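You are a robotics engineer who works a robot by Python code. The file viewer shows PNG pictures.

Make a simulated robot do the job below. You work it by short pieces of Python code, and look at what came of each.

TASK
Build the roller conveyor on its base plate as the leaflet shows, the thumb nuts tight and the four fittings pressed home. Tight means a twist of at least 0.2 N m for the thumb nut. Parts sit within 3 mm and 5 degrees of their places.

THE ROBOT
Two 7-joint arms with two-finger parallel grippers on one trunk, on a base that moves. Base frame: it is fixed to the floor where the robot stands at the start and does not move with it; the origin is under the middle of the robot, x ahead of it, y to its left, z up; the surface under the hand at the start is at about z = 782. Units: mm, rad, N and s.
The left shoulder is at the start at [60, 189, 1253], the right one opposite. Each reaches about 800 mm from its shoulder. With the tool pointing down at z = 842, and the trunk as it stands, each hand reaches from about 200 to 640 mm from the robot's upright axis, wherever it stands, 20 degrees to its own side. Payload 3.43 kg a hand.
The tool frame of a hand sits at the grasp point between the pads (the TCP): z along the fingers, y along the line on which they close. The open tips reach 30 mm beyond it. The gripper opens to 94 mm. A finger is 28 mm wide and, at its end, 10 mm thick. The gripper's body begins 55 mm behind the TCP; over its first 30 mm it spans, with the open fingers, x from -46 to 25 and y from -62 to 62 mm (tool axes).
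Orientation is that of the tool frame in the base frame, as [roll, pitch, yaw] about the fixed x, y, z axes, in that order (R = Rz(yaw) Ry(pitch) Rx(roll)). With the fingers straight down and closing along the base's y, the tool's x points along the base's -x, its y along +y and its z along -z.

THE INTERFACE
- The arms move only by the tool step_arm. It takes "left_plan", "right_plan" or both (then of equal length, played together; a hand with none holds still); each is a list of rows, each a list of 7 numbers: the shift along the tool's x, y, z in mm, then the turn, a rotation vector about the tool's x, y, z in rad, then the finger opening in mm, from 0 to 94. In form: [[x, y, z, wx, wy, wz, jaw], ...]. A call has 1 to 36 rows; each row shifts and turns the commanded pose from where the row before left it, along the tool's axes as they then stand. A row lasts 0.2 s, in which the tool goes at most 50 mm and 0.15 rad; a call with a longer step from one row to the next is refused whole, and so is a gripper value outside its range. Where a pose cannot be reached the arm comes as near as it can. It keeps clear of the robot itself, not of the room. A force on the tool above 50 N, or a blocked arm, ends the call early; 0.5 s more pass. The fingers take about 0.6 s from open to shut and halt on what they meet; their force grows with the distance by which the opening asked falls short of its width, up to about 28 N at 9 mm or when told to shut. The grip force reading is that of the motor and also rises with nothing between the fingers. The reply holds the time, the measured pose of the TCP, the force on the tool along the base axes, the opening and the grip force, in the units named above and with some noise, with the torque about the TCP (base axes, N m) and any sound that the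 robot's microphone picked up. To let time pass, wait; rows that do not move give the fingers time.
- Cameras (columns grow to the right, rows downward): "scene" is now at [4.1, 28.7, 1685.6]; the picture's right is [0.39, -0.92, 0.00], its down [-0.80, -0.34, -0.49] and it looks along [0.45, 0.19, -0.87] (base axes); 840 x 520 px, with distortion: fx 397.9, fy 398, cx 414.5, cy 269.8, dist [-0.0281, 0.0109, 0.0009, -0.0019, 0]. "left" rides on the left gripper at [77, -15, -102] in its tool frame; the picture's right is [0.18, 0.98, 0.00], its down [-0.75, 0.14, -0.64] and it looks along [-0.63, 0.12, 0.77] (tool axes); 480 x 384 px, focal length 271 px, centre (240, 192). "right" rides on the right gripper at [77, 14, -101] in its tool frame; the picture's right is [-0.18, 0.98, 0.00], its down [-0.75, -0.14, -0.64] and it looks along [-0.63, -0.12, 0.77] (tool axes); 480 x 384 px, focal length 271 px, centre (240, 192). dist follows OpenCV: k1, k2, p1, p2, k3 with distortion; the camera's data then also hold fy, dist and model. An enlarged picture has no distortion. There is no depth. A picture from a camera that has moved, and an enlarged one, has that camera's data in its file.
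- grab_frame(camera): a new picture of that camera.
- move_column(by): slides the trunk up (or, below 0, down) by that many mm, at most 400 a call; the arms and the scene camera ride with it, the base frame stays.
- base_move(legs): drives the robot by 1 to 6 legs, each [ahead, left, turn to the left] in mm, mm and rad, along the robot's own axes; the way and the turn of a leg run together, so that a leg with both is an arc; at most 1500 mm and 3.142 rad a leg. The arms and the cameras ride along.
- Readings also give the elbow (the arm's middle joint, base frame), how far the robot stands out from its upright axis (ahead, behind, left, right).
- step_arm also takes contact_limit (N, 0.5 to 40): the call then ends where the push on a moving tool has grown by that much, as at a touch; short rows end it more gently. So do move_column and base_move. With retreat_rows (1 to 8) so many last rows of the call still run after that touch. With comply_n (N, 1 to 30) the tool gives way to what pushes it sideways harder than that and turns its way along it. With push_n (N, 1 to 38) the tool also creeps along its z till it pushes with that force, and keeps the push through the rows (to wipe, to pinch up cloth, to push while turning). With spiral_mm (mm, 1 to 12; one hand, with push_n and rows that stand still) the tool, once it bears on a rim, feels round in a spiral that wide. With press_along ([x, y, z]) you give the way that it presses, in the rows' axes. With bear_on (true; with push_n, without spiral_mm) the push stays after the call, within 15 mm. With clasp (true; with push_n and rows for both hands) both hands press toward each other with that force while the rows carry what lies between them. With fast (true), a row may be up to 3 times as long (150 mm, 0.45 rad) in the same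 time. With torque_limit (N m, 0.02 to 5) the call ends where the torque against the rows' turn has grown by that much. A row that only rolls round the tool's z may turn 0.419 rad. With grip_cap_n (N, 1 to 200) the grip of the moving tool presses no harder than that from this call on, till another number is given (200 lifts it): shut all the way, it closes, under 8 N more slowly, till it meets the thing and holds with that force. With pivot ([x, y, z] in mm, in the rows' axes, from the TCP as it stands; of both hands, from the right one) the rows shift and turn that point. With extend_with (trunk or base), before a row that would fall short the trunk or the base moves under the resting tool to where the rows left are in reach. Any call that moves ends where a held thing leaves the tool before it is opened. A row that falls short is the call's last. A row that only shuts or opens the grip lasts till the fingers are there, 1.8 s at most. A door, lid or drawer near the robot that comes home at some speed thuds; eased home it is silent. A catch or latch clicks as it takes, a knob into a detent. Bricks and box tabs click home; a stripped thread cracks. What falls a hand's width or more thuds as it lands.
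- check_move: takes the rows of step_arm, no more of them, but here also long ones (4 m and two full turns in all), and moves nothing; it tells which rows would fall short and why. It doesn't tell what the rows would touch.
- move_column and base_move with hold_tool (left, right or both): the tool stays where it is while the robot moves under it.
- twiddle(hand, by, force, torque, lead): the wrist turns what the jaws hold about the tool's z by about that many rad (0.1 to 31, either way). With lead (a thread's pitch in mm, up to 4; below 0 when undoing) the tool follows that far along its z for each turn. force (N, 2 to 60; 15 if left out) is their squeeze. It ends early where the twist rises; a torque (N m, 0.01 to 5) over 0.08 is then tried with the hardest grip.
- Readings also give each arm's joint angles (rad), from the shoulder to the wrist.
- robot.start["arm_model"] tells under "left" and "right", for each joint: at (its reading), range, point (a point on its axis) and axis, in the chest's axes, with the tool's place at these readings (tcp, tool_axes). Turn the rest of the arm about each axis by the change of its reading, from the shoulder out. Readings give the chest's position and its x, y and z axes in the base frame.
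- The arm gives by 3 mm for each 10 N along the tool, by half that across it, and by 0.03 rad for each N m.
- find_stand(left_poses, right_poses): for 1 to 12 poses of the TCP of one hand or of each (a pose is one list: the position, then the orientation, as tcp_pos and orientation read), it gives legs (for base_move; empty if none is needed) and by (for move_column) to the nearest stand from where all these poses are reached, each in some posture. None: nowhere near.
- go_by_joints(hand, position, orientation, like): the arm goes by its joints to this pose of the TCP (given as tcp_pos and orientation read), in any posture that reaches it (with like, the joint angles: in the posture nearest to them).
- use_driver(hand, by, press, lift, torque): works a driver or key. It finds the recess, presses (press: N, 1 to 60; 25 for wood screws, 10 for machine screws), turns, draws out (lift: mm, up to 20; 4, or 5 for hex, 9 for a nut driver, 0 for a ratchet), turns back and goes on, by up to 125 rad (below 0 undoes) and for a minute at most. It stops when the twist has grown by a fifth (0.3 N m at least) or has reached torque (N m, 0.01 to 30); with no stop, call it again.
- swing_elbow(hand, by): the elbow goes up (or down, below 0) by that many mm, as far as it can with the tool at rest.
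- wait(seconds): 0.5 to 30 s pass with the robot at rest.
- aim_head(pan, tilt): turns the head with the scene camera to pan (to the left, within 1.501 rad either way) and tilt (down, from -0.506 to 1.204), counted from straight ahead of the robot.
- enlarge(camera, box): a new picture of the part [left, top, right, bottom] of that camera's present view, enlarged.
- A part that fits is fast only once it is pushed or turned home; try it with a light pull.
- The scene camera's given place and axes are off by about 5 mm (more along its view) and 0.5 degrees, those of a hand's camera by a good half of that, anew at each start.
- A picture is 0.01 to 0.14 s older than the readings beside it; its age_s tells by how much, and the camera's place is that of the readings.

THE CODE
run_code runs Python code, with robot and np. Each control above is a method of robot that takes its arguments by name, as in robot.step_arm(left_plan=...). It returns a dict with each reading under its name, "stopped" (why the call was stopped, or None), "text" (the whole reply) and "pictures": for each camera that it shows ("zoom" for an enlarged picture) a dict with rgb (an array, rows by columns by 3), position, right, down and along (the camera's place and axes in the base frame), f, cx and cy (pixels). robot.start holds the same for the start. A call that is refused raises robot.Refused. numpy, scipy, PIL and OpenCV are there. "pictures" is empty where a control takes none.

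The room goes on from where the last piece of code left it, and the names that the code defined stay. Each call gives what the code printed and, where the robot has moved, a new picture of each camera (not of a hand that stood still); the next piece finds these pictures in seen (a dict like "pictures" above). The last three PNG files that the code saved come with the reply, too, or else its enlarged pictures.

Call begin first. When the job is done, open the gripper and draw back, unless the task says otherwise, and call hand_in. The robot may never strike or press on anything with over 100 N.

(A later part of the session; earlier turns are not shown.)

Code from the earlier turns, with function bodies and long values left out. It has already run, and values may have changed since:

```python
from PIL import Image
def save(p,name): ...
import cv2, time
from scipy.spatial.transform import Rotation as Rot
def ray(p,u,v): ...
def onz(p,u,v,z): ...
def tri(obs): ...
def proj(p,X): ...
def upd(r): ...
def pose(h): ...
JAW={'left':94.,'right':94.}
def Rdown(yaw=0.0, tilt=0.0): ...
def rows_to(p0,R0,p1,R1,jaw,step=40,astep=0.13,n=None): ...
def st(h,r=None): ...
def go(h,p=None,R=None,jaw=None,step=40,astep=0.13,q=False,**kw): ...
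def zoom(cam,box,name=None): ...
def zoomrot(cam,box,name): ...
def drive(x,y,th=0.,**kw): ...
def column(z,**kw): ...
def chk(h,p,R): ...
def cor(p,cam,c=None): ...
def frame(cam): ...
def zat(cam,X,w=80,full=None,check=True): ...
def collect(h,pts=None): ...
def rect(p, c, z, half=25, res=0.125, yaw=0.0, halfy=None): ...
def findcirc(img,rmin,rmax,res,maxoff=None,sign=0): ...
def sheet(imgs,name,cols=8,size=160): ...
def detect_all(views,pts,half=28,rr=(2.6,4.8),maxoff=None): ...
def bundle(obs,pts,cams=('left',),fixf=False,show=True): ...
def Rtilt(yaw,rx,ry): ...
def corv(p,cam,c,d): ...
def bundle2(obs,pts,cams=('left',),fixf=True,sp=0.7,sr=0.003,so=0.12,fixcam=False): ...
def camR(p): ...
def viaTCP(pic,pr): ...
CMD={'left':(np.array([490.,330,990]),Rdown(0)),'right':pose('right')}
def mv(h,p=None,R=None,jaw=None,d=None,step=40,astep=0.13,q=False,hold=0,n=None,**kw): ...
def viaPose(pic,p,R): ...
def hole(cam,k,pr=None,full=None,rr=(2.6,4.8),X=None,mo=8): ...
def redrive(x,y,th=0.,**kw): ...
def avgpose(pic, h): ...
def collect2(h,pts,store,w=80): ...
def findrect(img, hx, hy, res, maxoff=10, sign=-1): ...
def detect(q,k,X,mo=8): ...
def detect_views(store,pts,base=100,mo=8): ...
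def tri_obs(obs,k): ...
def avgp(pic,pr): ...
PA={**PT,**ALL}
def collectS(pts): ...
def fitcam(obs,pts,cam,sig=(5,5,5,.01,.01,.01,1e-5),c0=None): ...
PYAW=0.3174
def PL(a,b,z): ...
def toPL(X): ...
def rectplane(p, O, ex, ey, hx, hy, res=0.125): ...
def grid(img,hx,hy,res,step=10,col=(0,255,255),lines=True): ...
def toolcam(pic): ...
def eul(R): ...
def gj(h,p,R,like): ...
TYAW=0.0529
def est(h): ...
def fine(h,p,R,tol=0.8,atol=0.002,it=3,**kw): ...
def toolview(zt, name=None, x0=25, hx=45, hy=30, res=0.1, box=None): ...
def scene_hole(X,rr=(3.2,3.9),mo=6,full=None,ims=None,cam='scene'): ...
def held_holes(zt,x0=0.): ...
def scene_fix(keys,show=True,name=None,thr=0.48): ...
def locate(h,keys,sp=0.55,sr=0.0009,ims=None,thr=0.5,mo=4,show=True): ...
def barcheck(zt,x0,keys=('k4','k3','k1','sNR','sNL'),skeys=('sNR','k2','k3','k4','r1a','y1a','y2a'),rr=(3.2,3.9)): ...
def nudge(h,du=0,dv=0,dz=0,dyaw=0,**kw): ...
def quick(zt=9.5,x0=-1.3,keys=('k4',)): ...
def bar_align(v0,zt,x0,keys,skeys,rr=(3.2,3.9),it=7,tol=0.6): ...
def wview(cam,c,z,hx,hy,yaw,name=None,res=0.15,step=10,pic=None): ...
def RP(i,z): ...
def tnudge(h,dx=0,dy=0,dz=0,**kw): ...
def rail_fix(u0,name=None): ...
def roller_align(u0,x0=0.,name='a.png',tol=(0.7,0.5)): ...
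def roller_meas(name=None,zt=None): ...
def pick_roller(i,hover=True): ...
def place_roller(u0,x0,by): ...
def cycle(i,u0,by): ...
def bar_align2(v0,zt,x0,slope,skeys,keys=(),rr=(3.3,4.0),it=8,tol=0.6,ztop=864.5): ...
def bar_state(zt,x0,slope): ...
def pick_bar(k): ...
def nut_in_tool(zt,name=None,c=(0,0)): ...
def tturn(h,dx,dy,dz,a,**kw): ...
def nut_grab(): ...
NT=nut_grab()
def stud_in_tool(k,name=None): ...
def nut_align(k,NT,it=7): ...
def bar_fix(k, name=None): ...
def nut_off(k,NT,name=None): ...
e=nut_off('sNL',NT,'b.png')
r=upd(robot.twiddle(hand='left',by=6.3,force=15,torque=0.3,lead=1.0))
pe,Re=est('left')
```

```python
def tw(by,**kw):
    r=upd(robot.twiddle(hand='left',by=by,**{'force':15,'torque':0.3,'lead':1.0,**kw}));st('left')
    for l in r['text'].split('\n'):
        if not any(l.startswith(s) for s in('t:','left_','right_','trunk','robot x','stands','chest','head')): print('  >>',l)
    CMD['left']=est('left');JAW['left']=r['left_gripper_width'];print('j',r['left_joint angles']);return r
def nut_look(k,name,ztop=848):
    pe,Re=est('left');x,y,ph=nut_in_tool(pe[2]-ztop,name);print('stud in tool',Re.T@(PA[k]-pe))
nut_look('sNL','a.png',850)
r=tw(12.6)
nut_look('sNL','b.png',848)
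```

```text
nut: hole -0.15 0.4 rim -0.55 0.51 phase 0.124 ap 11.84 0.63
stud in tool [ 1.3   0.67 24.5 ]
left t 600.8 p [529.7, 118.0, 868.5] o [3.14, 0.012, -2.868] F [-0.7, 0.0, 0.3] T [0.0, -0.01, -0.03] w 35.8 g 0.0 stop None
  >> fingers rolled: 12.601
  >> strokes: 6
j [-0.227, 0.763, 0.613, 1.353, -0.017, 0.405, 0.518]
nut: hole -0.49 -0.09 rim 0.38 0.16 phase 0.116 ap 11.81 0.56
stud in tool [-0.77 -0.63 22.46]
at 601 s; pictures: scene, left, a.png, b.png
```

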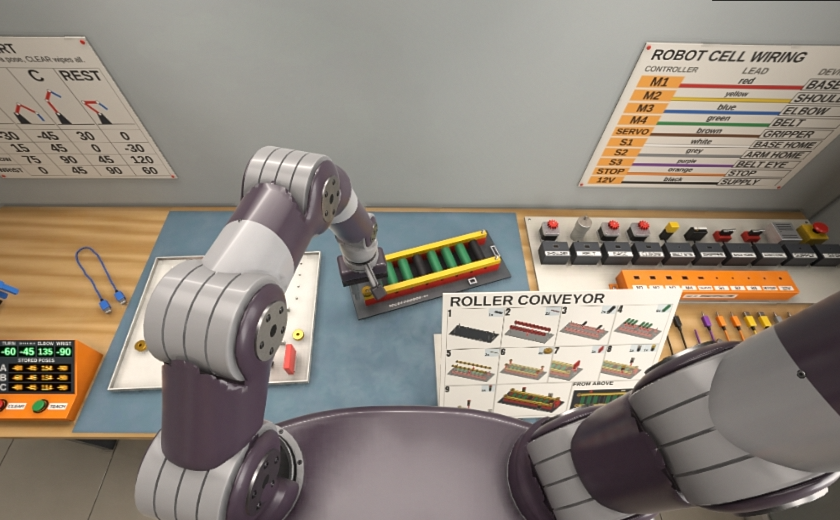

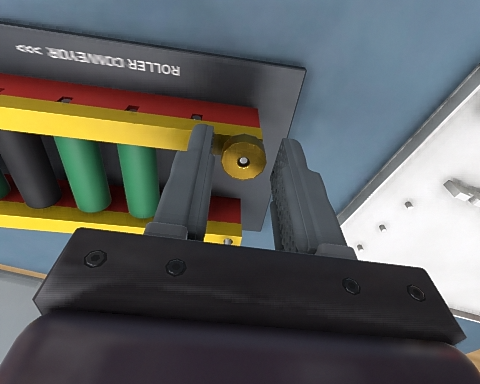

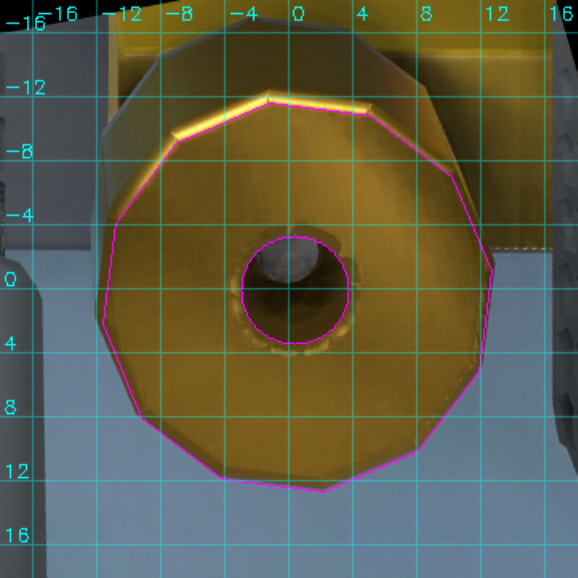

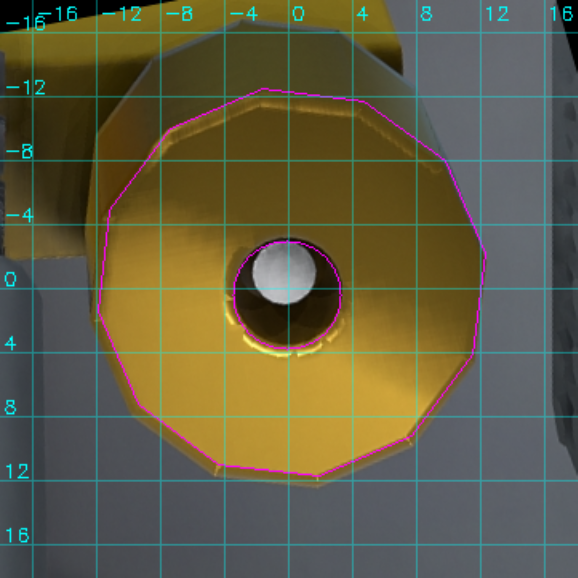

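```python
r=tw(12.6,lead=0.8)
nut_look('sNL','b.png',847)
```

```text
left t 636.3 p [531.5, 118.5, 867.2] o [3.136, 0.007, 2.346] F [0.4, 0.0, 0.1] T [0.03, 0.0, 0.01] w 35.7 g 0.1 stop it turns too hard, or the strokes slip, at about 0.22 N m
  >> fingers rolled: 6.789
  >> strokes: 5
  >> stopped: it turns too hard, or the strokes slip, at about 0.22 N m
j [-0.223, 0.771, 0.604, 1.356, -0.003, 0.403, -0.567]
nut: hole 0.14 -0.06 rim 0.1 0.27 phase -0.194 ap 11.7 0.67
stud in tool [ 0.26 -0.84 20.42]
at 636 s; pictures: scene, left, b.png
```

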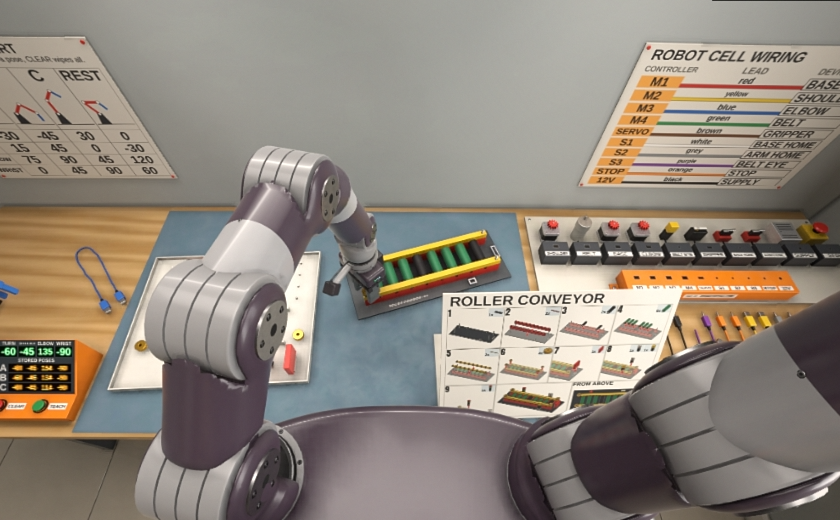

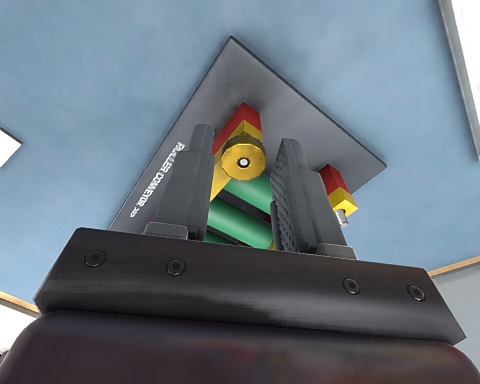

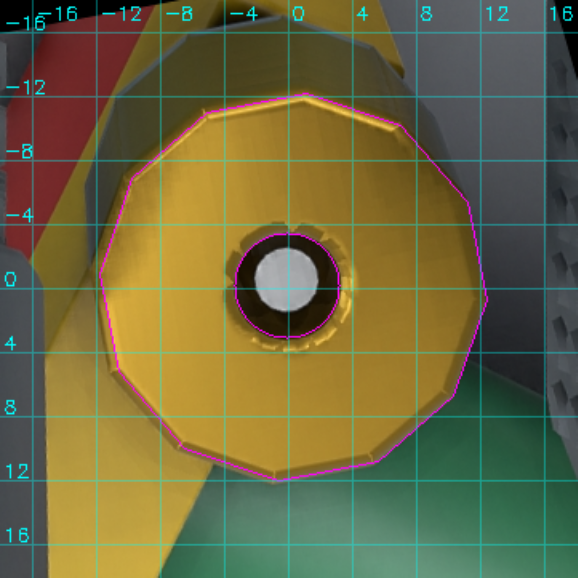

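```python
def tz(n=4):
    v_=[upd(robot.wait(seconds=0.5)) for i in range(n)];return np.mean([r['left_torque'][2] for r in v_]),np.mean([r['left_force'] for r in v_],0)
tturn('left',0,0,1.3,-0.309)
print('zero',tz())
pe,Re=est('left');nut_in_tool(pe[2]-847)
mv('left',jaw=0,hold=3)
for i in range(8):
    r=tturn('left',0,0,0,0.06,hold=1);t,F=tz(3);pe,Re=est('left');x,y,ph=nut_in_tool(pe[2]-847,'a.png')
    print(i,'Tz',round(t,3),'F',F,'yaw',r['left_orientation'][2],'w',r['left_gripper_width'],r['left_grasp_force'])
    if abs(t)>0.33: break
```

```text
zero (np.float64(-0.01), array([ 0.02, -0.15,  0.1 ]))
nut: hole -0.1 -0.24 rim -0.06 0.17 phase 0.141 ap 11.79 0.47
left t 640.6 p [529.3, 119.0, 866.7] o [3.135, 0.01, 2.653] F [-0.7, -1.3, 0.3] T [-0.06, -0.02, -0.01] w 23.8 g 28.2 stop None
nut: hole -0.38 0.2 rim -0.35 0.59 phase 0.06 ap 11.79 0.42
0 Tz 0.027 F [ 0.3  -0.7   0.17] yaw 2.597 w 23.5 28.3
nut: hole -0.41 0.15 rim -0.44 0.21 phase 0.017 ap 12.02 0.45
1 Tz -0.027 F [ 0.33 -0.33 -0.43] yaw 2.537 w 23.2 28.0
nut: hole -0.45 0.14 rim -0.84 0.29 phase -0.054 ap 11.68 0.44
2 Tz -0.053 F [-0.27 -0.43  0.3 ] yaw 2.471 w 22.6 27.6
nut: hole -0.83 0.19 rim -0.62 0.09 phase -0.104 ap 11.47 0.47
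3 Tz 0.05 F [-0.1   0.   -0.57] yaw 2.42 w 22.5 28.0
nut: hole -0.96 0.17 rim -0.76 0.03 phase -0.107 ap 11.51 0.48
4 Tz 0.083 F [ 0.1  -0.27 -0.17] yaw 2.366 w 22.4 27.5
nut: hole -0.77 0.13 rim -0.56 0.02 phase -0.151 ap 11.49 0.51
5 Tz 0.077 F [-2.53 -0.87 -0.17] yaw 2.308 w 22.4 27.9
nut: hole -1.22 0.21 rim -1.22 0.26 phase -0.159 ap 11.36 0.56
6 Tz 0.087 F [-2.3  -0.57 -0.17] yaw 2.247 w 22.4 27.9
nut: hole -1.08 0.21 rim -1.06 0.25 phase -0.152 ap 11.33 0.58
7 Tz 0.107 F [-1.03 -0.33  0.23] yaw 2.19 w 22.4 28.0
at 657 s; pictures: scene, left, a.png
```

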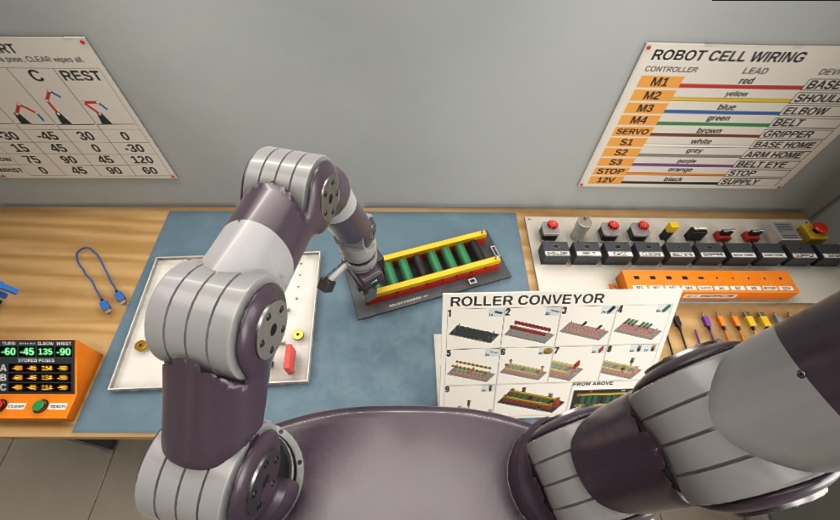

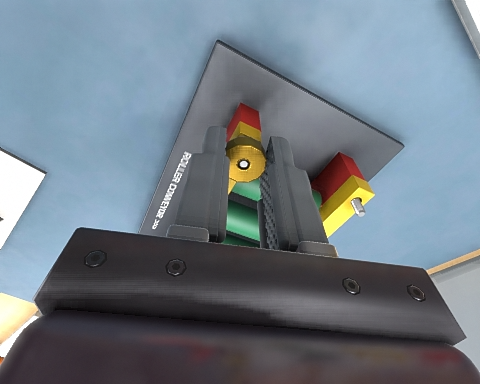

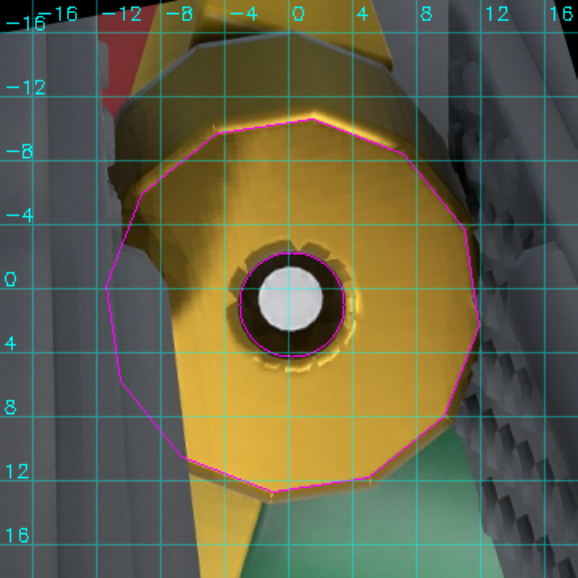

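```python
def tighten(step=0.1,n=14,goal=0.32,look=True):
    for i in range(n):
        r=tturn('left',0,0,0,step,hold=1);t,F=tz(3);pe,Re=est('left')
        if look: x,y,ph=nut_in_tool(pe[2]-847,'a.png')
        print(i,'Tz',round(t,3),'F',F,'yaw',r['left_orientation'][2],'w',r['left_gripper_width'],r['left_grasp_force'],'j7',r['left_joint angles'][6])
        if abs(t)>goal: return True
    return False
tighten()
```

```text
nut: hole -0.93 0.17 rim -0.71 0.07 phase -0.157 ap 11.51 0.6
0 Tz 0.093 F [ 0.37 -1.37 -3.07] yaw 2.078 w 22.5 28.0 j7 -0.85
nut: hole -1.21 0.21 rim -0.93 0.08 phase -0.153 ap 11.55 0.61
1 Tz 0.087 F [ 0.8 -1.2 -3.3] yaw 1.983 w 22.5 28.2 j7 -0.948
nut: hole -1.33 0.27 rim -0.95 0.08 phase -0.159 ap 11.55 0.62
2 Tz 0.013 F [-0.03 -0.63 -1.93] yaw 1.882 w 22.5 27.7 j7 -1.049
nut: hole -1.51 0.27 rim -1.06 0.32 phase -0.146 ap 11.53 0.59
3 Tz 0.107 F [ 0.03 -0.7  -3.9 ] yaw 1.786 w 22.5 27.9 j7 -1.152
nut: hole -1.08 0.23 rim -0.62 0.36 phase -0.158 ap 11.57 0.58
4 Tz 0.097 F [ 2.73 -0.53 -2.43] yaw 1.688 w 22.5 27.6 j7 -1.237
nut: hole -1.03 0.17 rim -0.6 0.39 phase -0.158 ap 11.59 0.57
5 Tz 0.117 F [ 0.57 -0.63 -0.3 ] yaw 1.586 w 22.5 27.5 j7 -1.335
nut: hole -1.07 0.16 rim -0.68 0.55 phase -0.216 ap 11.62 0.56
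6 Tz 0.14 F [ 2.4   2.93 -0.03] yaw 1.487 w 22.5 27.5 j7 -1.435
nut: hole -0.65 -0.03 rim -0.6 0.43 phase -0.198 ap 11.77 0.55
7 Tz 0.143 F [2.8  2.37 0.1 ] yaw 1.389 w 22.6 27.9 j7 -1.531
nut: hole -1.24 0.09 rim -1.22 0.59 phase -0.175 ap 11.86 0.56
8 Tz 0.133 F [3.27 0.03 0.13] yaw 1.29 w 22.6 28.0 j7 -1.637
nut: hole -0.53 -0.09 rim -0.33 0.32 phase -0.193 ap 11.59 0.55
9 Tz 0.173 F [ 2.97 -0.13  0.07] yaw 1.189 w 22.6 27.9 j7 -1.738
nut: hole -1.04 -0.02 rim -0.92 0.2 phase -0.229 ap 11.76 0.57
10 Tz 0.133 F [ 3.73 -0.2  -0.2 ] yaw 1.09 w 22.7 27.2 j7 -1.817
nut: hole -1.28 0.08 rim -1.14 0.16 phase 0.205 ap 11.79 0.57
11 Tz 0.16 F [ 3.    2.33 -0.07] yaw 0.988 w 23.5 27.7 j7 -1.92
nut: hole -0.52 0.14 rim -0.9 0.12 phase 0.121 ap 11.77 0.57
12 Tz 0.143 F [ 2.77 -0.8  -0.37] yaw 0.883 w 24.1 28.0 j7 -2.035
nut: hole -0.48 0.21 rim -0.89 0.27 phase -0.004 ap 11.83 0.56
13 Tz 0.14 F [ 3.13 -0.7  -0.03] yaw 0.785 w 23.8 28.2 j7 -2.135
at 686 s; pictures: scene, left, a.png
```

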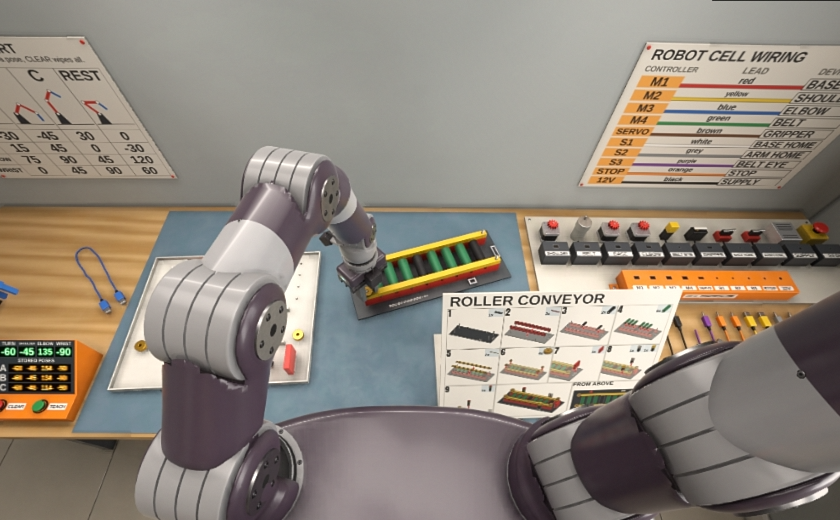

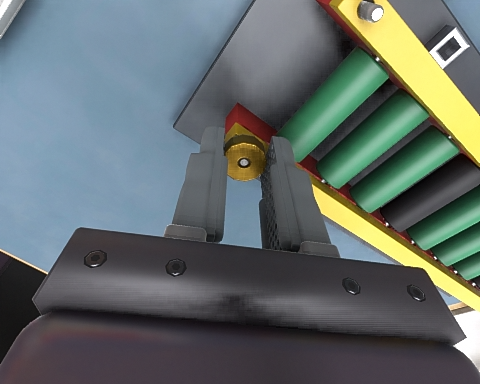

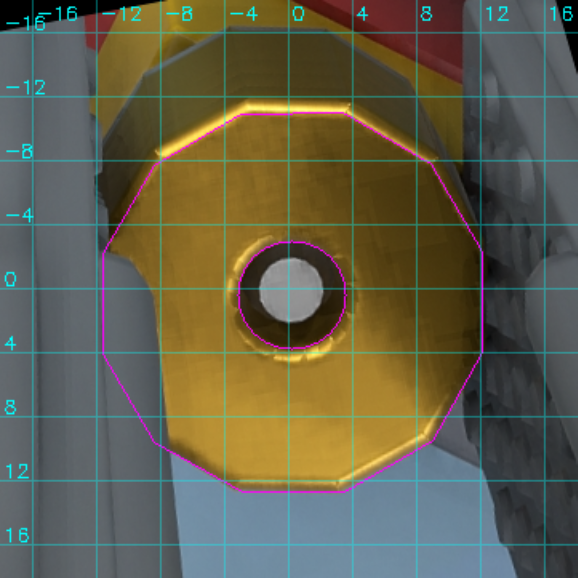

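```python
def nut_angle(ztop=847,name=None):
    pe,Re=est('left');x,y,ph=nut_in_tool(pe[2]-ztop,name);yaw=np.arctan2(-Re[1,0],-Re[0,0]);return (ph-yaw)%(np.pi/6),x,y
mv('left',jaw=33,hold=1,q=True)
print(nut_angle())
tturn('left',0,0,0,-2.6,astep=0.3)
a,x,y=nut_angle(name='a.png');print(a)
tnudge('left',x*0.8,y*0.8,0)
mv('left',jaw=0,hold=3)
for lim in(0.2,0.25,0.3):
    r=upd(robot.step_arm(left_plan=[[0,0,0,0,0,0.08,0]]*10,torque_limit=lim));st('left');print(r['text'].split('\n')[-1])
    print('rest',tz(2),nut_angle())
    mv('left',jaw=0,q=True) if False else None
    upd(robot.step_arm(left_plan=[[0,0,0,0,0,-0.01,0],[0,0,0,0,0,0,0]]));print('unloaded',tz(2))
CMD['left']=est('left')
```

```text
nut: hole -0.46 0.95 rim -0.82 0.74 phase 0.026 ap 11.8 0.66
(np.float64(0.2952889238902099), np.float64(-0.8205372571154435), np.float64(0.7376070936519454))
nut: hole -0.28 -0.25 rim 0.26 -0.04 phase 0.003 ap 11.81 0.57
0.2897978254094148
left t 691.4 p [529.9, 118.4, 865.5] o [-3.138, 0.01, -2.908] F [0.5, -1.9, -0.1] T [0.02, -0.02, 0.04] w 23.1 g 28.3 stop None
left t 692.2 p [529.9, 118.4, 865.6] o [3.141, 0.008, -2.924] F [0.0, -1.3, 0.1] T [0.02, 0.02, 0.05] w 23.2 g 28.3 stop stopped in row 2 (left hand): the torque grew by the amount asked; the commanded pose is now the measured one
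stopped in row 2 (left hand): the torque grew by the amount asked; the commanded pose is now the measured one
nut: hole -0.59 0.13 rim -0.08 0.28 phase -0.01 ap 11.84 0.47
rest (np.float64(0.0), array([ 0.1 , -0.45, -0.8 ])) (np.float64(0.29531555987534336), np.float64(-0.08119413377866991), np.float64(0.2816973778017875))
unloaded (np.float64(0.025), array([ 0.85,  0.35, -0.15]))
left t 695.5 p [530.0, 118.3, 865.7] o [3.14, 0.008, -2.938] F [-0.3, -1.6, 0.2] T [-0.02, -0.05, -0.02] w 23.3 g 27.9 stop stopped in row 2 (left hand): the torque grew by the amount asked; the commanded pose is now the measured one
stopped in row 2 (left hand): the torque grew by the amount asked; the commanded pose is now the measured one
nut: hole -0.36 0.07 rim 0.09 0.44 phase -0.041 ap 11.82 0.47
rest (np.float64(-0.004999999999999999), array([ 0.25, -0.85, -0.05])) (np.float64(0.27928535007546207), np.float64(0.09338701993143417), np.float64(0.44094149610963385))
unloaded (np.float64(0.01), array([ 0.25,  1.65, -0.25]))
left t 698.9 p [530.0, 118.3, 865.7] o [3.137, 0.005, -2.988] F [0.2, 0.2, -0.2] T [-0.01, 0.02, -0.06] w 23.7 g 27.8 stop stopped in row 3 (left hand): the torque grew by the amount asked; the commanded pose is now the measured one
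stopped in row 3 (left hand): the torque grew by the amount asked; the commanded pose is now the measured one
nut: hole -0.44 0.11 rim 0.0 0.36 phase -0.071 ap 11.87 0.46
rest (np.float64(-0.055), array([-0.2 , -0.7 ,  0.55])) (np.float64(0.2969074342182335), np.float64(0.004240712684680403), np.float64(0.36391871004179777))
unloaded (np.float64(-0.02), array([-0.25, -1.2 ,  0.55]))
at 701 s; pictures: scene, left, a.png
```

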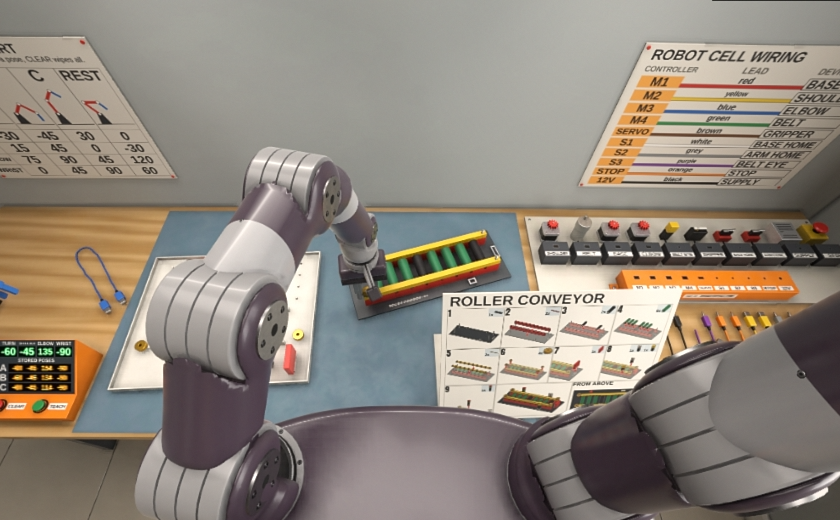

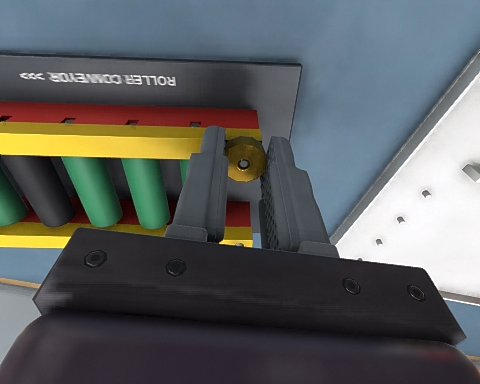

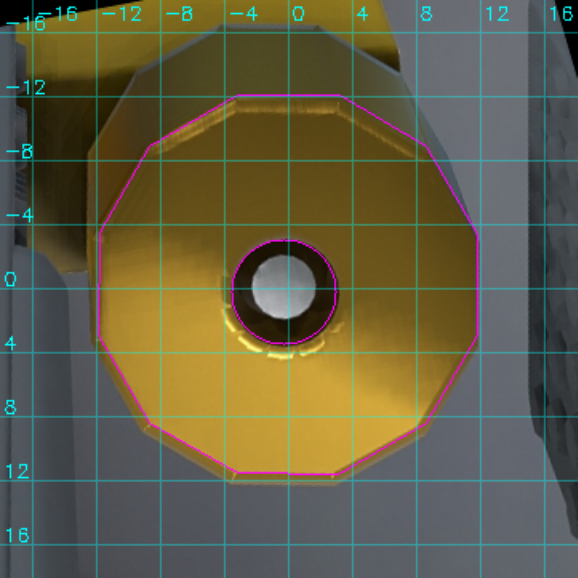

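```python
mv('left',jaw=34,hold=2,q=True)
r=upd(robot.step_arm(left_plan=[[0,0,0,0,0,0.08,34]]*6,torque_limit=0.1));st('left')
CMD['left']=est('left')
print(nut_angle(name='a.png'))
mv('left',d=[0,0,40],step=12,q=True,hold=1)
mv('left',[500,260,930],Rdown(TYAW-np.pi/2),q=True,hold=2)
scene_fix(['sFR','sNR','k3','k4','sNL','sFL'])
save(zat('scene',PA['sNL'],w=70),'b.png')
```

```text
left t 704.0 p [529.6, 118.3, 865.9] o [3.133, 0.005, 2.831] F [0.6, 0.7, -0.2] T [0.03, 0.01, -0.02] w 34.5 g 0.0 stop None
nut: hole -0.56 0.46 rim -0.53 0.45 phase -0.029 ap 12.07 0.55
(np.float64(0.2806892823582948), np.float64(-0.5257068818022965), np.float64(0.4468786329057153))
fix ['sFR', 'sNR', 'k3', 'k4', 'sNL', 'sFL'] 0.31 [0.55 0.   0.12] [ 0.16 -0.35  0.06]
at 708 s; pictures: scene, left, a.png, b.png
```

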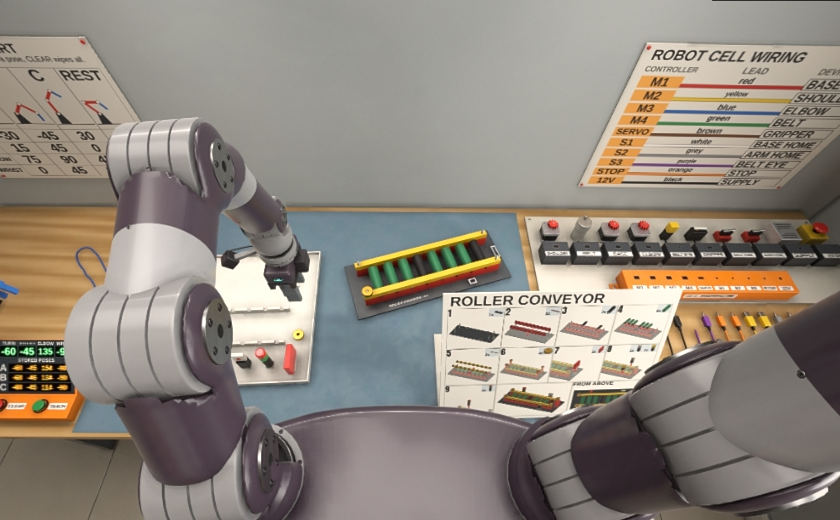

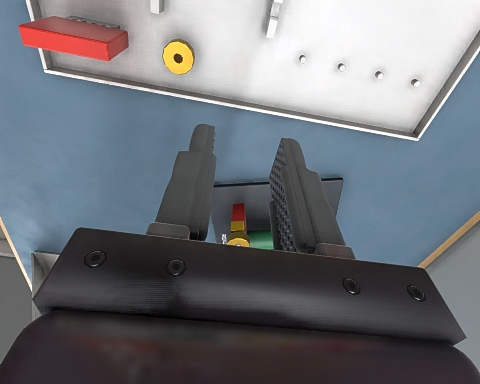

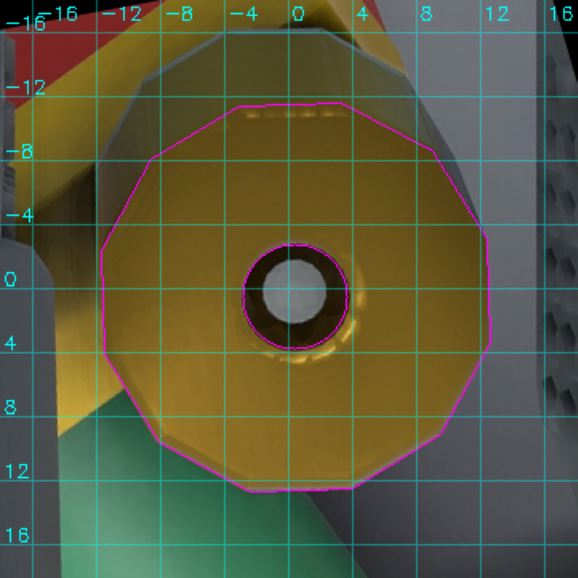

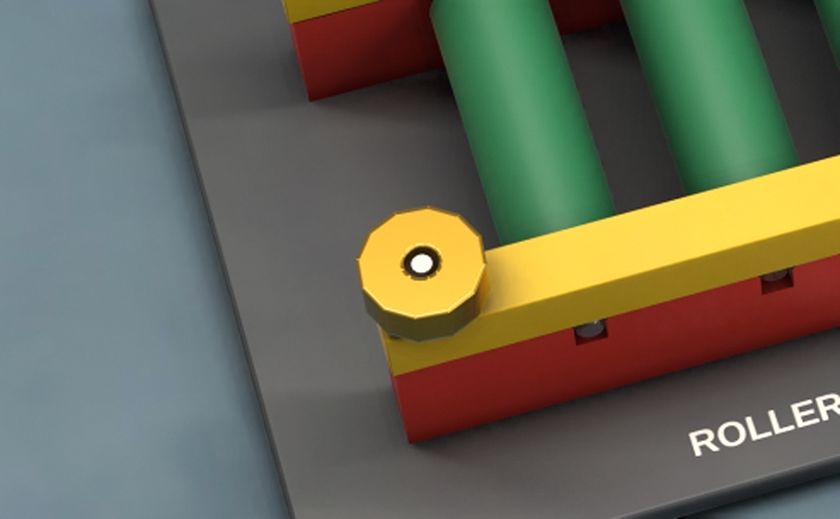

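```python
def nut_grab():
    for k in range(5):
        pe,Re=est('left');x,y,ph=nut_in_tool(pe[2]-798.5,'a.png')
        if abs(x)<0.7+.1*k and abs(y)<0.7+.1*k: break
        tturn('left',x*0.9,y*0.9,0,0)
    r=mv('left',d=[0,0,818.0-pe[2]],contact_limit=6,step=5,hold=1,q=True)
    if r['stopped']: return None
    r=mv('left',jaw=0,hold=3);pg,Rg=est('left');zt=pg[2]-798.5
    if not 21<r['left_gripper_width']<24.5: return None
    mv('left',d=[0,0,20],step=6,q=True);mv('left',d=[0,0,70],step=25,hold=2)
    x,y,ph=nut_in_tool(zt,'b.png');print('zt',zt,'tilt',Rg[:2,2]*1000);return np.array([x,y,zt])
def nut_fetch(k,yaw):
    c=PA[k];Rn=Rdown(yaw)
    mv('left',[c[0],c[1],910],Rn,jaw=31,q=True)
    CMD['left']=est('left')
    mv('left',[c[0],c[1],836],Rn,hold=2,step=20,q=True)
    return nut_grab()
def nut_hover(k,NT,yaw=None):
    c=PA[k];Rn=Rdown(PYAW if yaw is None else yaw)
    mv('left',[c[0],c[1],930],Rn,q=True)
    CMD['left']=est('left')
    mv('left',[c[0],c[1],886+NT[2]],Rn,q=True,hold=2)
    return nut_align(k,NT)
NT=nut_fetch('n4',TYAW-np.pi/2)
if NT is not None:
    mv('left',[560,220,930],Rdown(PYAW),q=True)
    pe=nut_hover('sFL',NT)
```

```text
nut: hole -0.77 -0.19 rim -0.76 -0.14 phase 0.187 ap 11.62 0.77
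nut: hole -0.74 -0.3 rim -0.74 -0.24 phase 0.191 ap 11.62 0.78
left t 713.5 p [443.7, 273.1, 816.4] o [-3.138, 0.001, 1.617] F [-0.5, 0.4, 0.7] T [-0.02, -0.03, 0.01] w 22.3 g 27.5 stop None
left t 715.9 p [444.8, 274.6, 906.7] o [-3.138, 0.001, 1.617] F [-0.7, -1.1, 0.1] T [0.03, 0.0, 0.01] w 22.3 g 27.6 stop None
nut: hole 0.1 -0.12 rim 0.26 0.06 phase 0.165 ap 11.54 0.61
zt 17.89295891012739 tilt [-3.99 -1.19]
0 err [3.87 2.58] pic [-3.45 -2.53] 0.48 z 886.0 tilt [-3.25  0.36]
1 err [-0.18  0.56] pic [-3.18 -2.32] 0.51 z 886.2 tilt [-4.32  0.24]
2 err [-0.19 -0.23] pic [-3.48 -2.64] 0.45 z 885.2 tilt [-3.44  0.94]
at 723 s; pictures: scene, left, b.png, a.png
```

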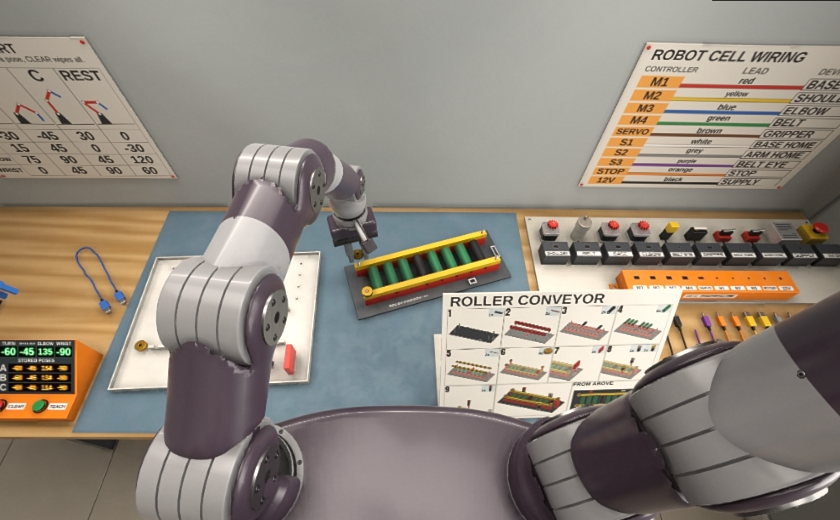

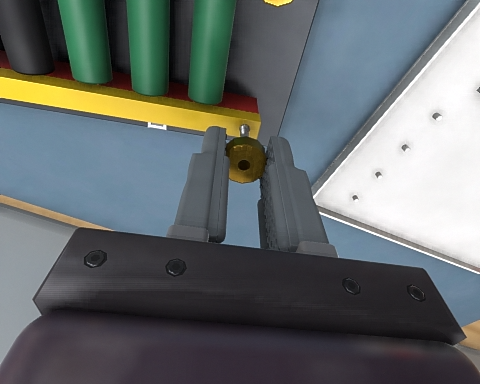

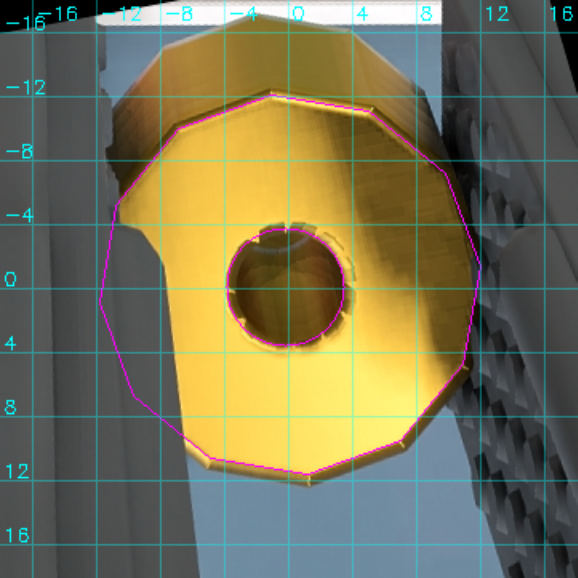

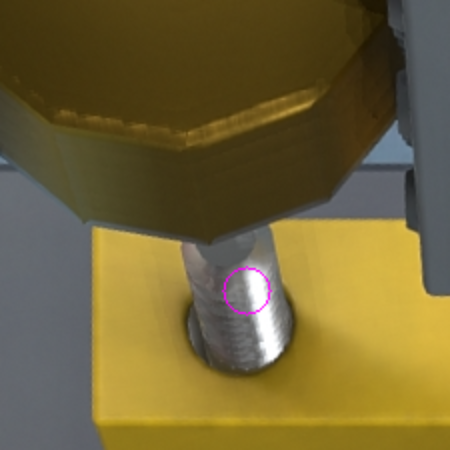

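```python
def stud_in_tool(k,name=None):
    pe,Re=est('left');X=PA[k];z=zat('left',X,check=False);q=cor(viaPose(z,pe,Re),'left')
    img,back=rect(q,X,X[2],14,yaw=PYAW);s,j,i,r_=findcirc(img,1.85,2.15,0.125,2.0,sign=0)
    if name: cv2.circle(img,(int(j),int(i)),int(r_),(255,0,255),1);Image.fromarray(cv2.resize(img,None,fx=2,fy=2)).save(name)
    return back(j,i),s,pe,Re
def nut_align(k,NT,it=7):
    for n in range(it):
        Y,s,pe,Re=stud_in_tool(k,'a.png');N=pe+Re@NT;e=(N-Y)[:2];tilt=Re[:2,2]
        if s<0.3: e=(N-PA[k])[:2]
        print(n,'err',e,'pic',(Y-PA[k])[:2],round(s,2),'z',N[2].round(1),'tilt',tilt*1000)
        if s>0.3 and np.linalg.norm(e)<0.5+0.05*n and np.linalg.norm(tilt)<0.009: return pe
        p,R=CMD['left']
        if np.linalg.norm(tilt)>0.007:
            ax=np.cross(Re[:,2],[0,0,-1]);R=Rot.from_rotvec(ax*0.8).as_matrix()@R
        mv('left',p-np.array([e[0],e[1],0])*0.9,R,q=True,hold=2)
    return None
mv('left',d=[3.4,2.5,4],q=True,hold=2)
pe=nut_align('sFL',NT)
```

```text
0 err [-0.96  0.14] pic [-0.05  0.49] 0.35 z 889.7 tilt [-3.56  1.28]
1 err [0.11 0.37] pic [-0.26  0.49] 0.34 z 889.5 tilt [-3.57  0.04]
at 724 s; pictures: scene, left, a.png
```

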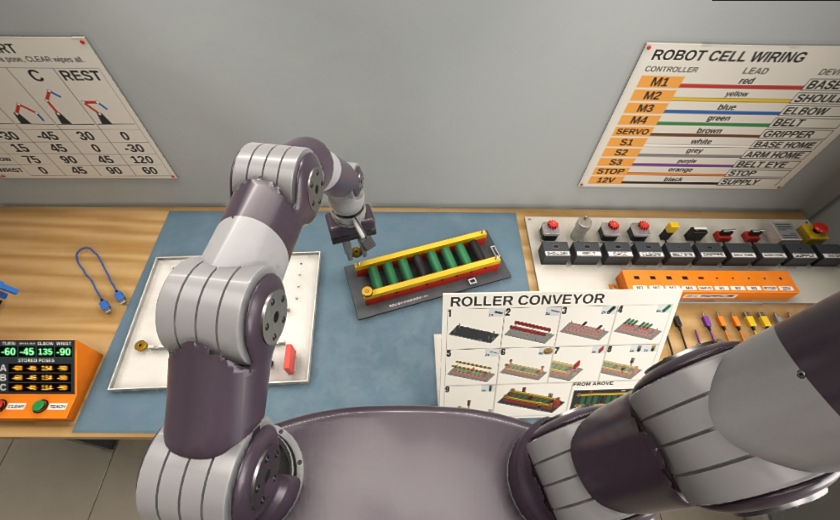

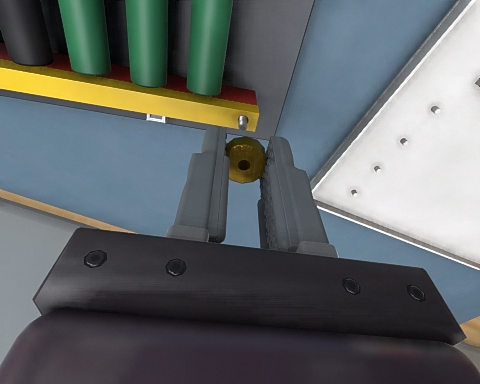

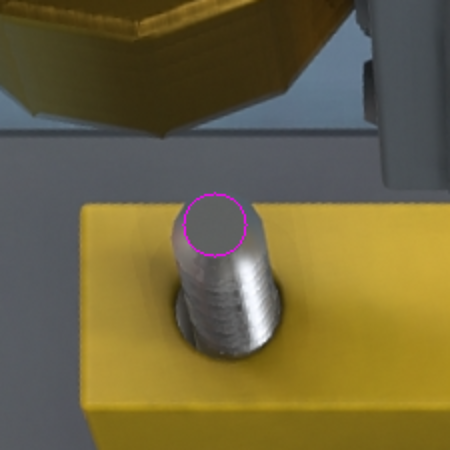

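```python
def bar_fix(k,name=None):
    c=PA[k];pic=wview('left',c,830,18,22,PYAW);res=0.08;q=cor(pic,'left');sg=-1 if k[2]=='L' else 1
    im,_=rect(q,c,820,16,res=res,yaw=PYAW,halfy=22);f=cv2.GaussianBlur(im.astype(np.float32),(0,0),1.5)
    U=-22+res*np.arange(im.shape[1]);V=16-res*np.arange(im.shape[0])
    cols=np.abs(U)<6;pv=-np.gradient((f[:,cols,1]/(f[:,cols,0]+1)).mean(1));m=np.abs(V+7)<2.5;dv=V[m][pv[m].argmax()]+7
    ye=f[...,0]-f[...,2];rows=(V<-7+dv+1.2)&(V>-7+dv+0.3)
    pu=np.gradient(ye[rows].mean(0))*-sg;m=np.abs(U-sg*10)<2.5;du=U[m][pu[m].argmax()]-sg*10
    if name:
        cv2.line(im,(int((sg*10+du+22)/res),0),(int((sg*10+du+22)/res),im.shape[0]),(255,0,255),1);cv2.line(im,(0,int((16+7-dv)/res)),(im.shape[1],int((16+7-dv)/res)),(255,0,255),1);Image.fromarray(im).save(name)
    return du,dv
def nut_seat(k,NT):
    Y,s,pe,Re=stud_in_tool(k);du,dv=bar_fix(k);ref=np.array([du,dv])-(toPL(Y)-toPL(PA[k]))[:2];print('bar against stud',ref)
    mv('left',d=[0,0,863+NT[2]-pe[2]],step=8,q=True,hold=2)
    for n in range(6):
        pe,Re=est('left');du,dv=bar_fix(k,'b.png');e=toPL(pe+Re@NT)-toPL(PA[k])-[du-ref[0],dv-ref[1],0];print(n,'nut off',e)
        if e[2]<5.5: return True
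        if np.hypot(e[0],e[1])>0.55 and n<4: nudge('left',-e[0]*0.9,-e[1]*0.9,0)
        r=mv('left',d=[0,0,1.5-e[2]],step=1.2,contact_limit=6,hold=1,q=True)
    return False
ok=nut_seat('sFL',NT);print(ok)
pe,Re=est('left');nut_in_tool(NT[2],'a.png')
```

```text
bar against stud [-0.65  0.94]
0 nut off [ 0.93 -0.7  17.5 ]
left t 729.8 p [609.8, 143.9, 869.5] o [-3.139, -0.002, -2.823] F [0.5, -0.9, -0.6] T [-0.08, -0.07, 0.02] w 22.3 g 28.3 stop stopped in row 15 (left hand): the force on the tool changed by as much as was asked; the commanded pose now lies on the row's line, as far along as the tool got
  >> stopped in row 15 (left hand): the force on the tool changed by as much as was asked; the commanded pose now lies on the row's line, as far along as the tool got
1 nut off [ 0.03 -0.17  5.12]
True
nut: hole 0.23 0.07 rim 0.74 0.13 phase 0.158 ap 11.83 0.46
at 730 s; pictures: scene, left, b.png, a.png
```

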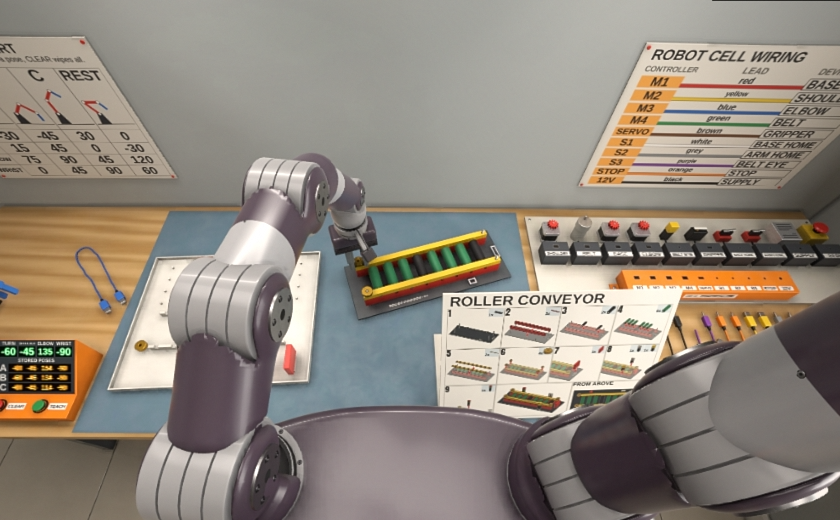

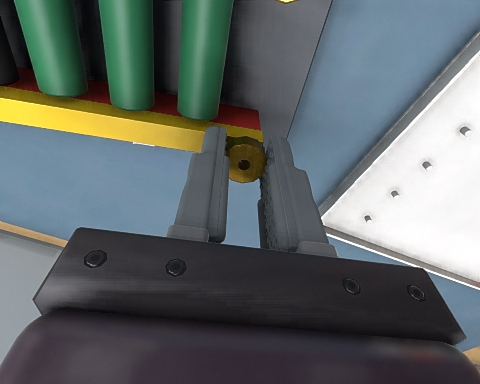

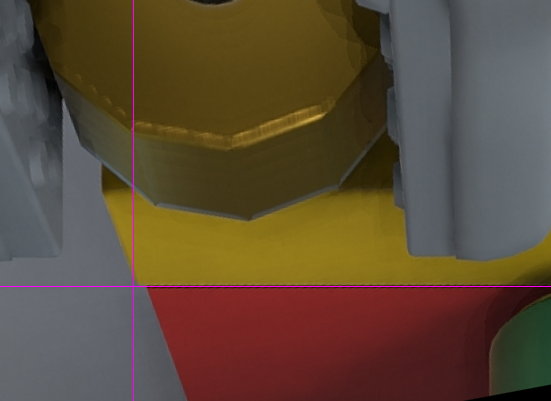

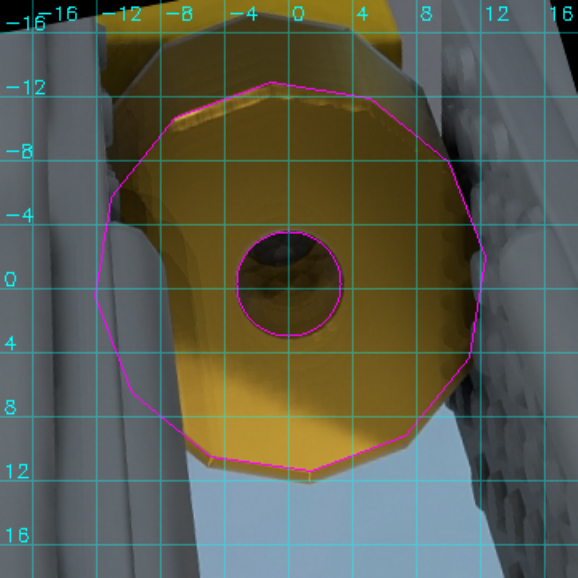

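```python
def hyaw(): 
    R=pose('left')[1];return np.arctan2(-R[1,0],-R[0,0])
def extra(r):
    for l in r['text'].split('\n'):
        if not any(l.startswith(s) for s in('t:','left_','right_','trunk','robot x','stands','chest','head','left joints','right joints','stopped')): print('  >>',l)
def roll(a,step,jaw,**kw):
    n=max(1,int(np.ceil(abs(a)/step)));JAW['left']=jaw
    r=upd(robot.step_arm(left_plan=[[0,0,0,0,0,a/n,jaw]]*n,**kw));extra(r)
    p,R=CMD['left'];CMD['left']=est('left') if r['stopped'] else (p,R@Rot.from_euler('z',a).as_matrix());return r
def stud_depth(k,ztop,name='a.png'):
    # stud tip and nut hole in the tool's axes; depth of the tip under the nut's top
    pe,Re=est('left');zt=pe[2]-ztop;f=toolcam(frame('left'));uv=proj(f,np.array([0,0,zt]))
    z=toolcam(zoom('left',[uv[0]-40,uv[1]-32,uv[0]+40,uv[1]+32]));im=rectplane(z,np.array([0,0,zt],float),[0,1,0],[-1,0,0],8,8,0.05)
    s,j,i,r_=findcirc(im,3.1,3.5,0.05,2.5);s2,j2,i2,r2=findcirc(im,1.85,2.1,0.05,4,sign=-1)
    cv2.circle(im,(int(j),int(i)),int(r_),(255,0,255),1);cv2.circle(im,(int(j2),int(i2)),int(r2),(0,255,255),1);Image.fromarray(im).save(name)
    d=(i-i2)*0.05*(zt+101.9)/79.7
    return round(d,2),np.array([8-i*.05,j*.05-8]),round(s,2),round(s2,2)
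def recentre(k,ztop,zt=19.5):
    pe,Re=est('left');d,xy,s,s2=stud_depth(k,ztop);nom=(Re.T@(PA[k]-pe))[:2]
    e=nom if s<0.3 else np.array([(xy[0]+nom[0])/2,(2*xy[1]+nom[1])/3]);dz=pe[2]-ztop-zt
    ax=np.cross(Re[:,2],[0,0,-1]);p,R=CMD['left']
    if np.linalg.norm(ax)>0.008: R=Rot.from_rotvec(ax*0.7).as_matrix()@R
    if np.linalg.norm(e)>0.5 or abs(dz)>0.7 or np.linalg.norm(ax)>0.008: mv('left',p+R@np.array([e[0]*.8,e[1]*.8,dz*.8]),R,q=True,hold=1)
    return d,e,s2
def rundown(k,ymin=-1.6,span=np.pi,n=12,first=True,ztop=850.8):
    if first:
        mv('left',d=[0,0,-1.2],n=1,hold=2)
        r=roll(hyaw()-ymin,0.2,0,torque_limit=0.2);print('first',r['stopped'],r['left_force'])
    for i in range(n):
        mv('left',jaw=32,hold=1,q=True)
        roll(-np.floor((ymin+span+0.2-hyaw())/(np.pi/4))*np.pi/4,0.4,32)
        d,e,s2=recentre(k,ztop)
        if s2>0.4 and -1<d<6: ztop=0.5*(ztop+846.6+d)
        r=mv('left',jaw=17.5,hold=2,q=True);w=r['left_gripper_width'];y0=hyaw()
        r=roll(y0-ymin,0.2,17.5,torque_limit=0.18);ztop=max(847,ztop-0.45)
        print(i,'depth',d,s2,'off',e,'w',w,'turned',round(y0-hyaw(),2),'F',r['left_force'],bool(r['stopped']))
        if r['stopped'] and d<2.2 and s2>0.4: return True
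    return False
ok=rundown('sFL',n=4)
```

```text
left t 730.5 p [609.9, 143.8, 869.5] o [-3.139, -0.004, -2.823] F [-3.4, -1.0, 4.6] T [-0.07, 0.03, -0.05] w 22.3 g 28.7 stop None
first None [-1.7, -1.8, 2.6]
0 depth 5.22 0.26 off [0.56 0.73] w 22.9 turned 3.13 F [0.9, -0.3, -3.0] False
1 depth 3.77 0.36 off [ 0.45 -0.36] w 22.7 turned 3.14 F [2.6, 3.2, 0.4] False
2 depth 3.17 0.51 off [-0.7   0.47] w 22.8 turned 3.15 F [-0.1, -0.1, -0.6] False
3 depth 2.6 0.69 off [ 0.97 -0.32] w 22.6 turned 3.14 F [-1.6, 3.7, 0.3] False
at 767 s; pictures: scene, left, a.png
```

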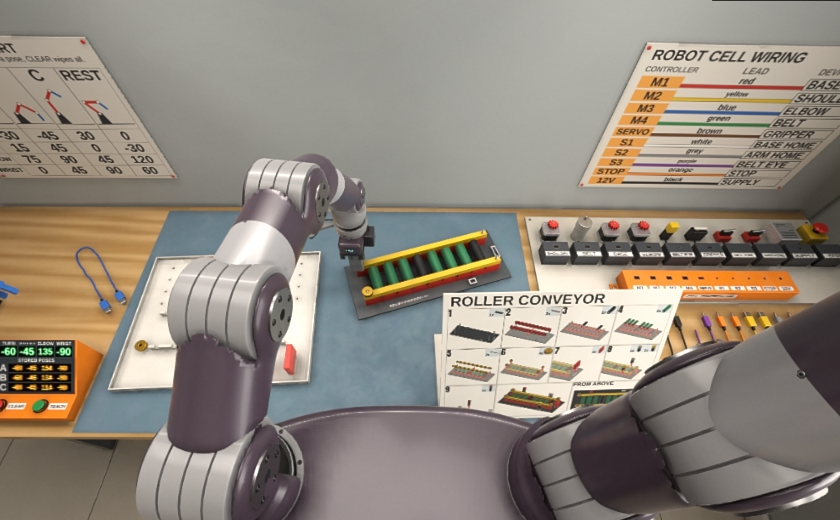

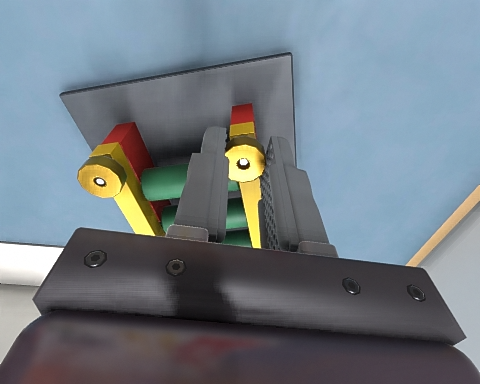

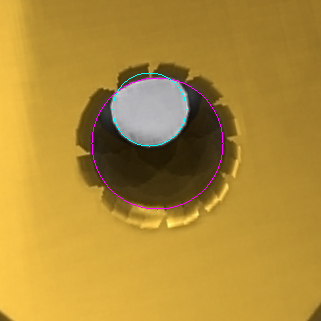

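```python
ok=rundown('sFL',n=7,first=False,ztop=848.7);print(ok)
```

```text
0 depth 2.37 0.86 off [ 0.54 -0.83] w 22.7 turned 3.15 F [-1.2, 5.1, -0.1] False
1 depth 2.01 0.89 off [-1.04  0.43] w 22.6 turned 3.15 F [0.7, 3.4, 0.3] False
2 depth 1.42 0.89 off [0.98 0.05] w 22.7 turned 3.15 F [-0.1, 5.1, 0.4] False
3 depth 0.94 0.89 off [-0.26  0.2 ] w 22.7 turned 2.13 F [-0.2, -0.1, 0.3] True
True
at 803 s; pictures: scene, left, a.png
```

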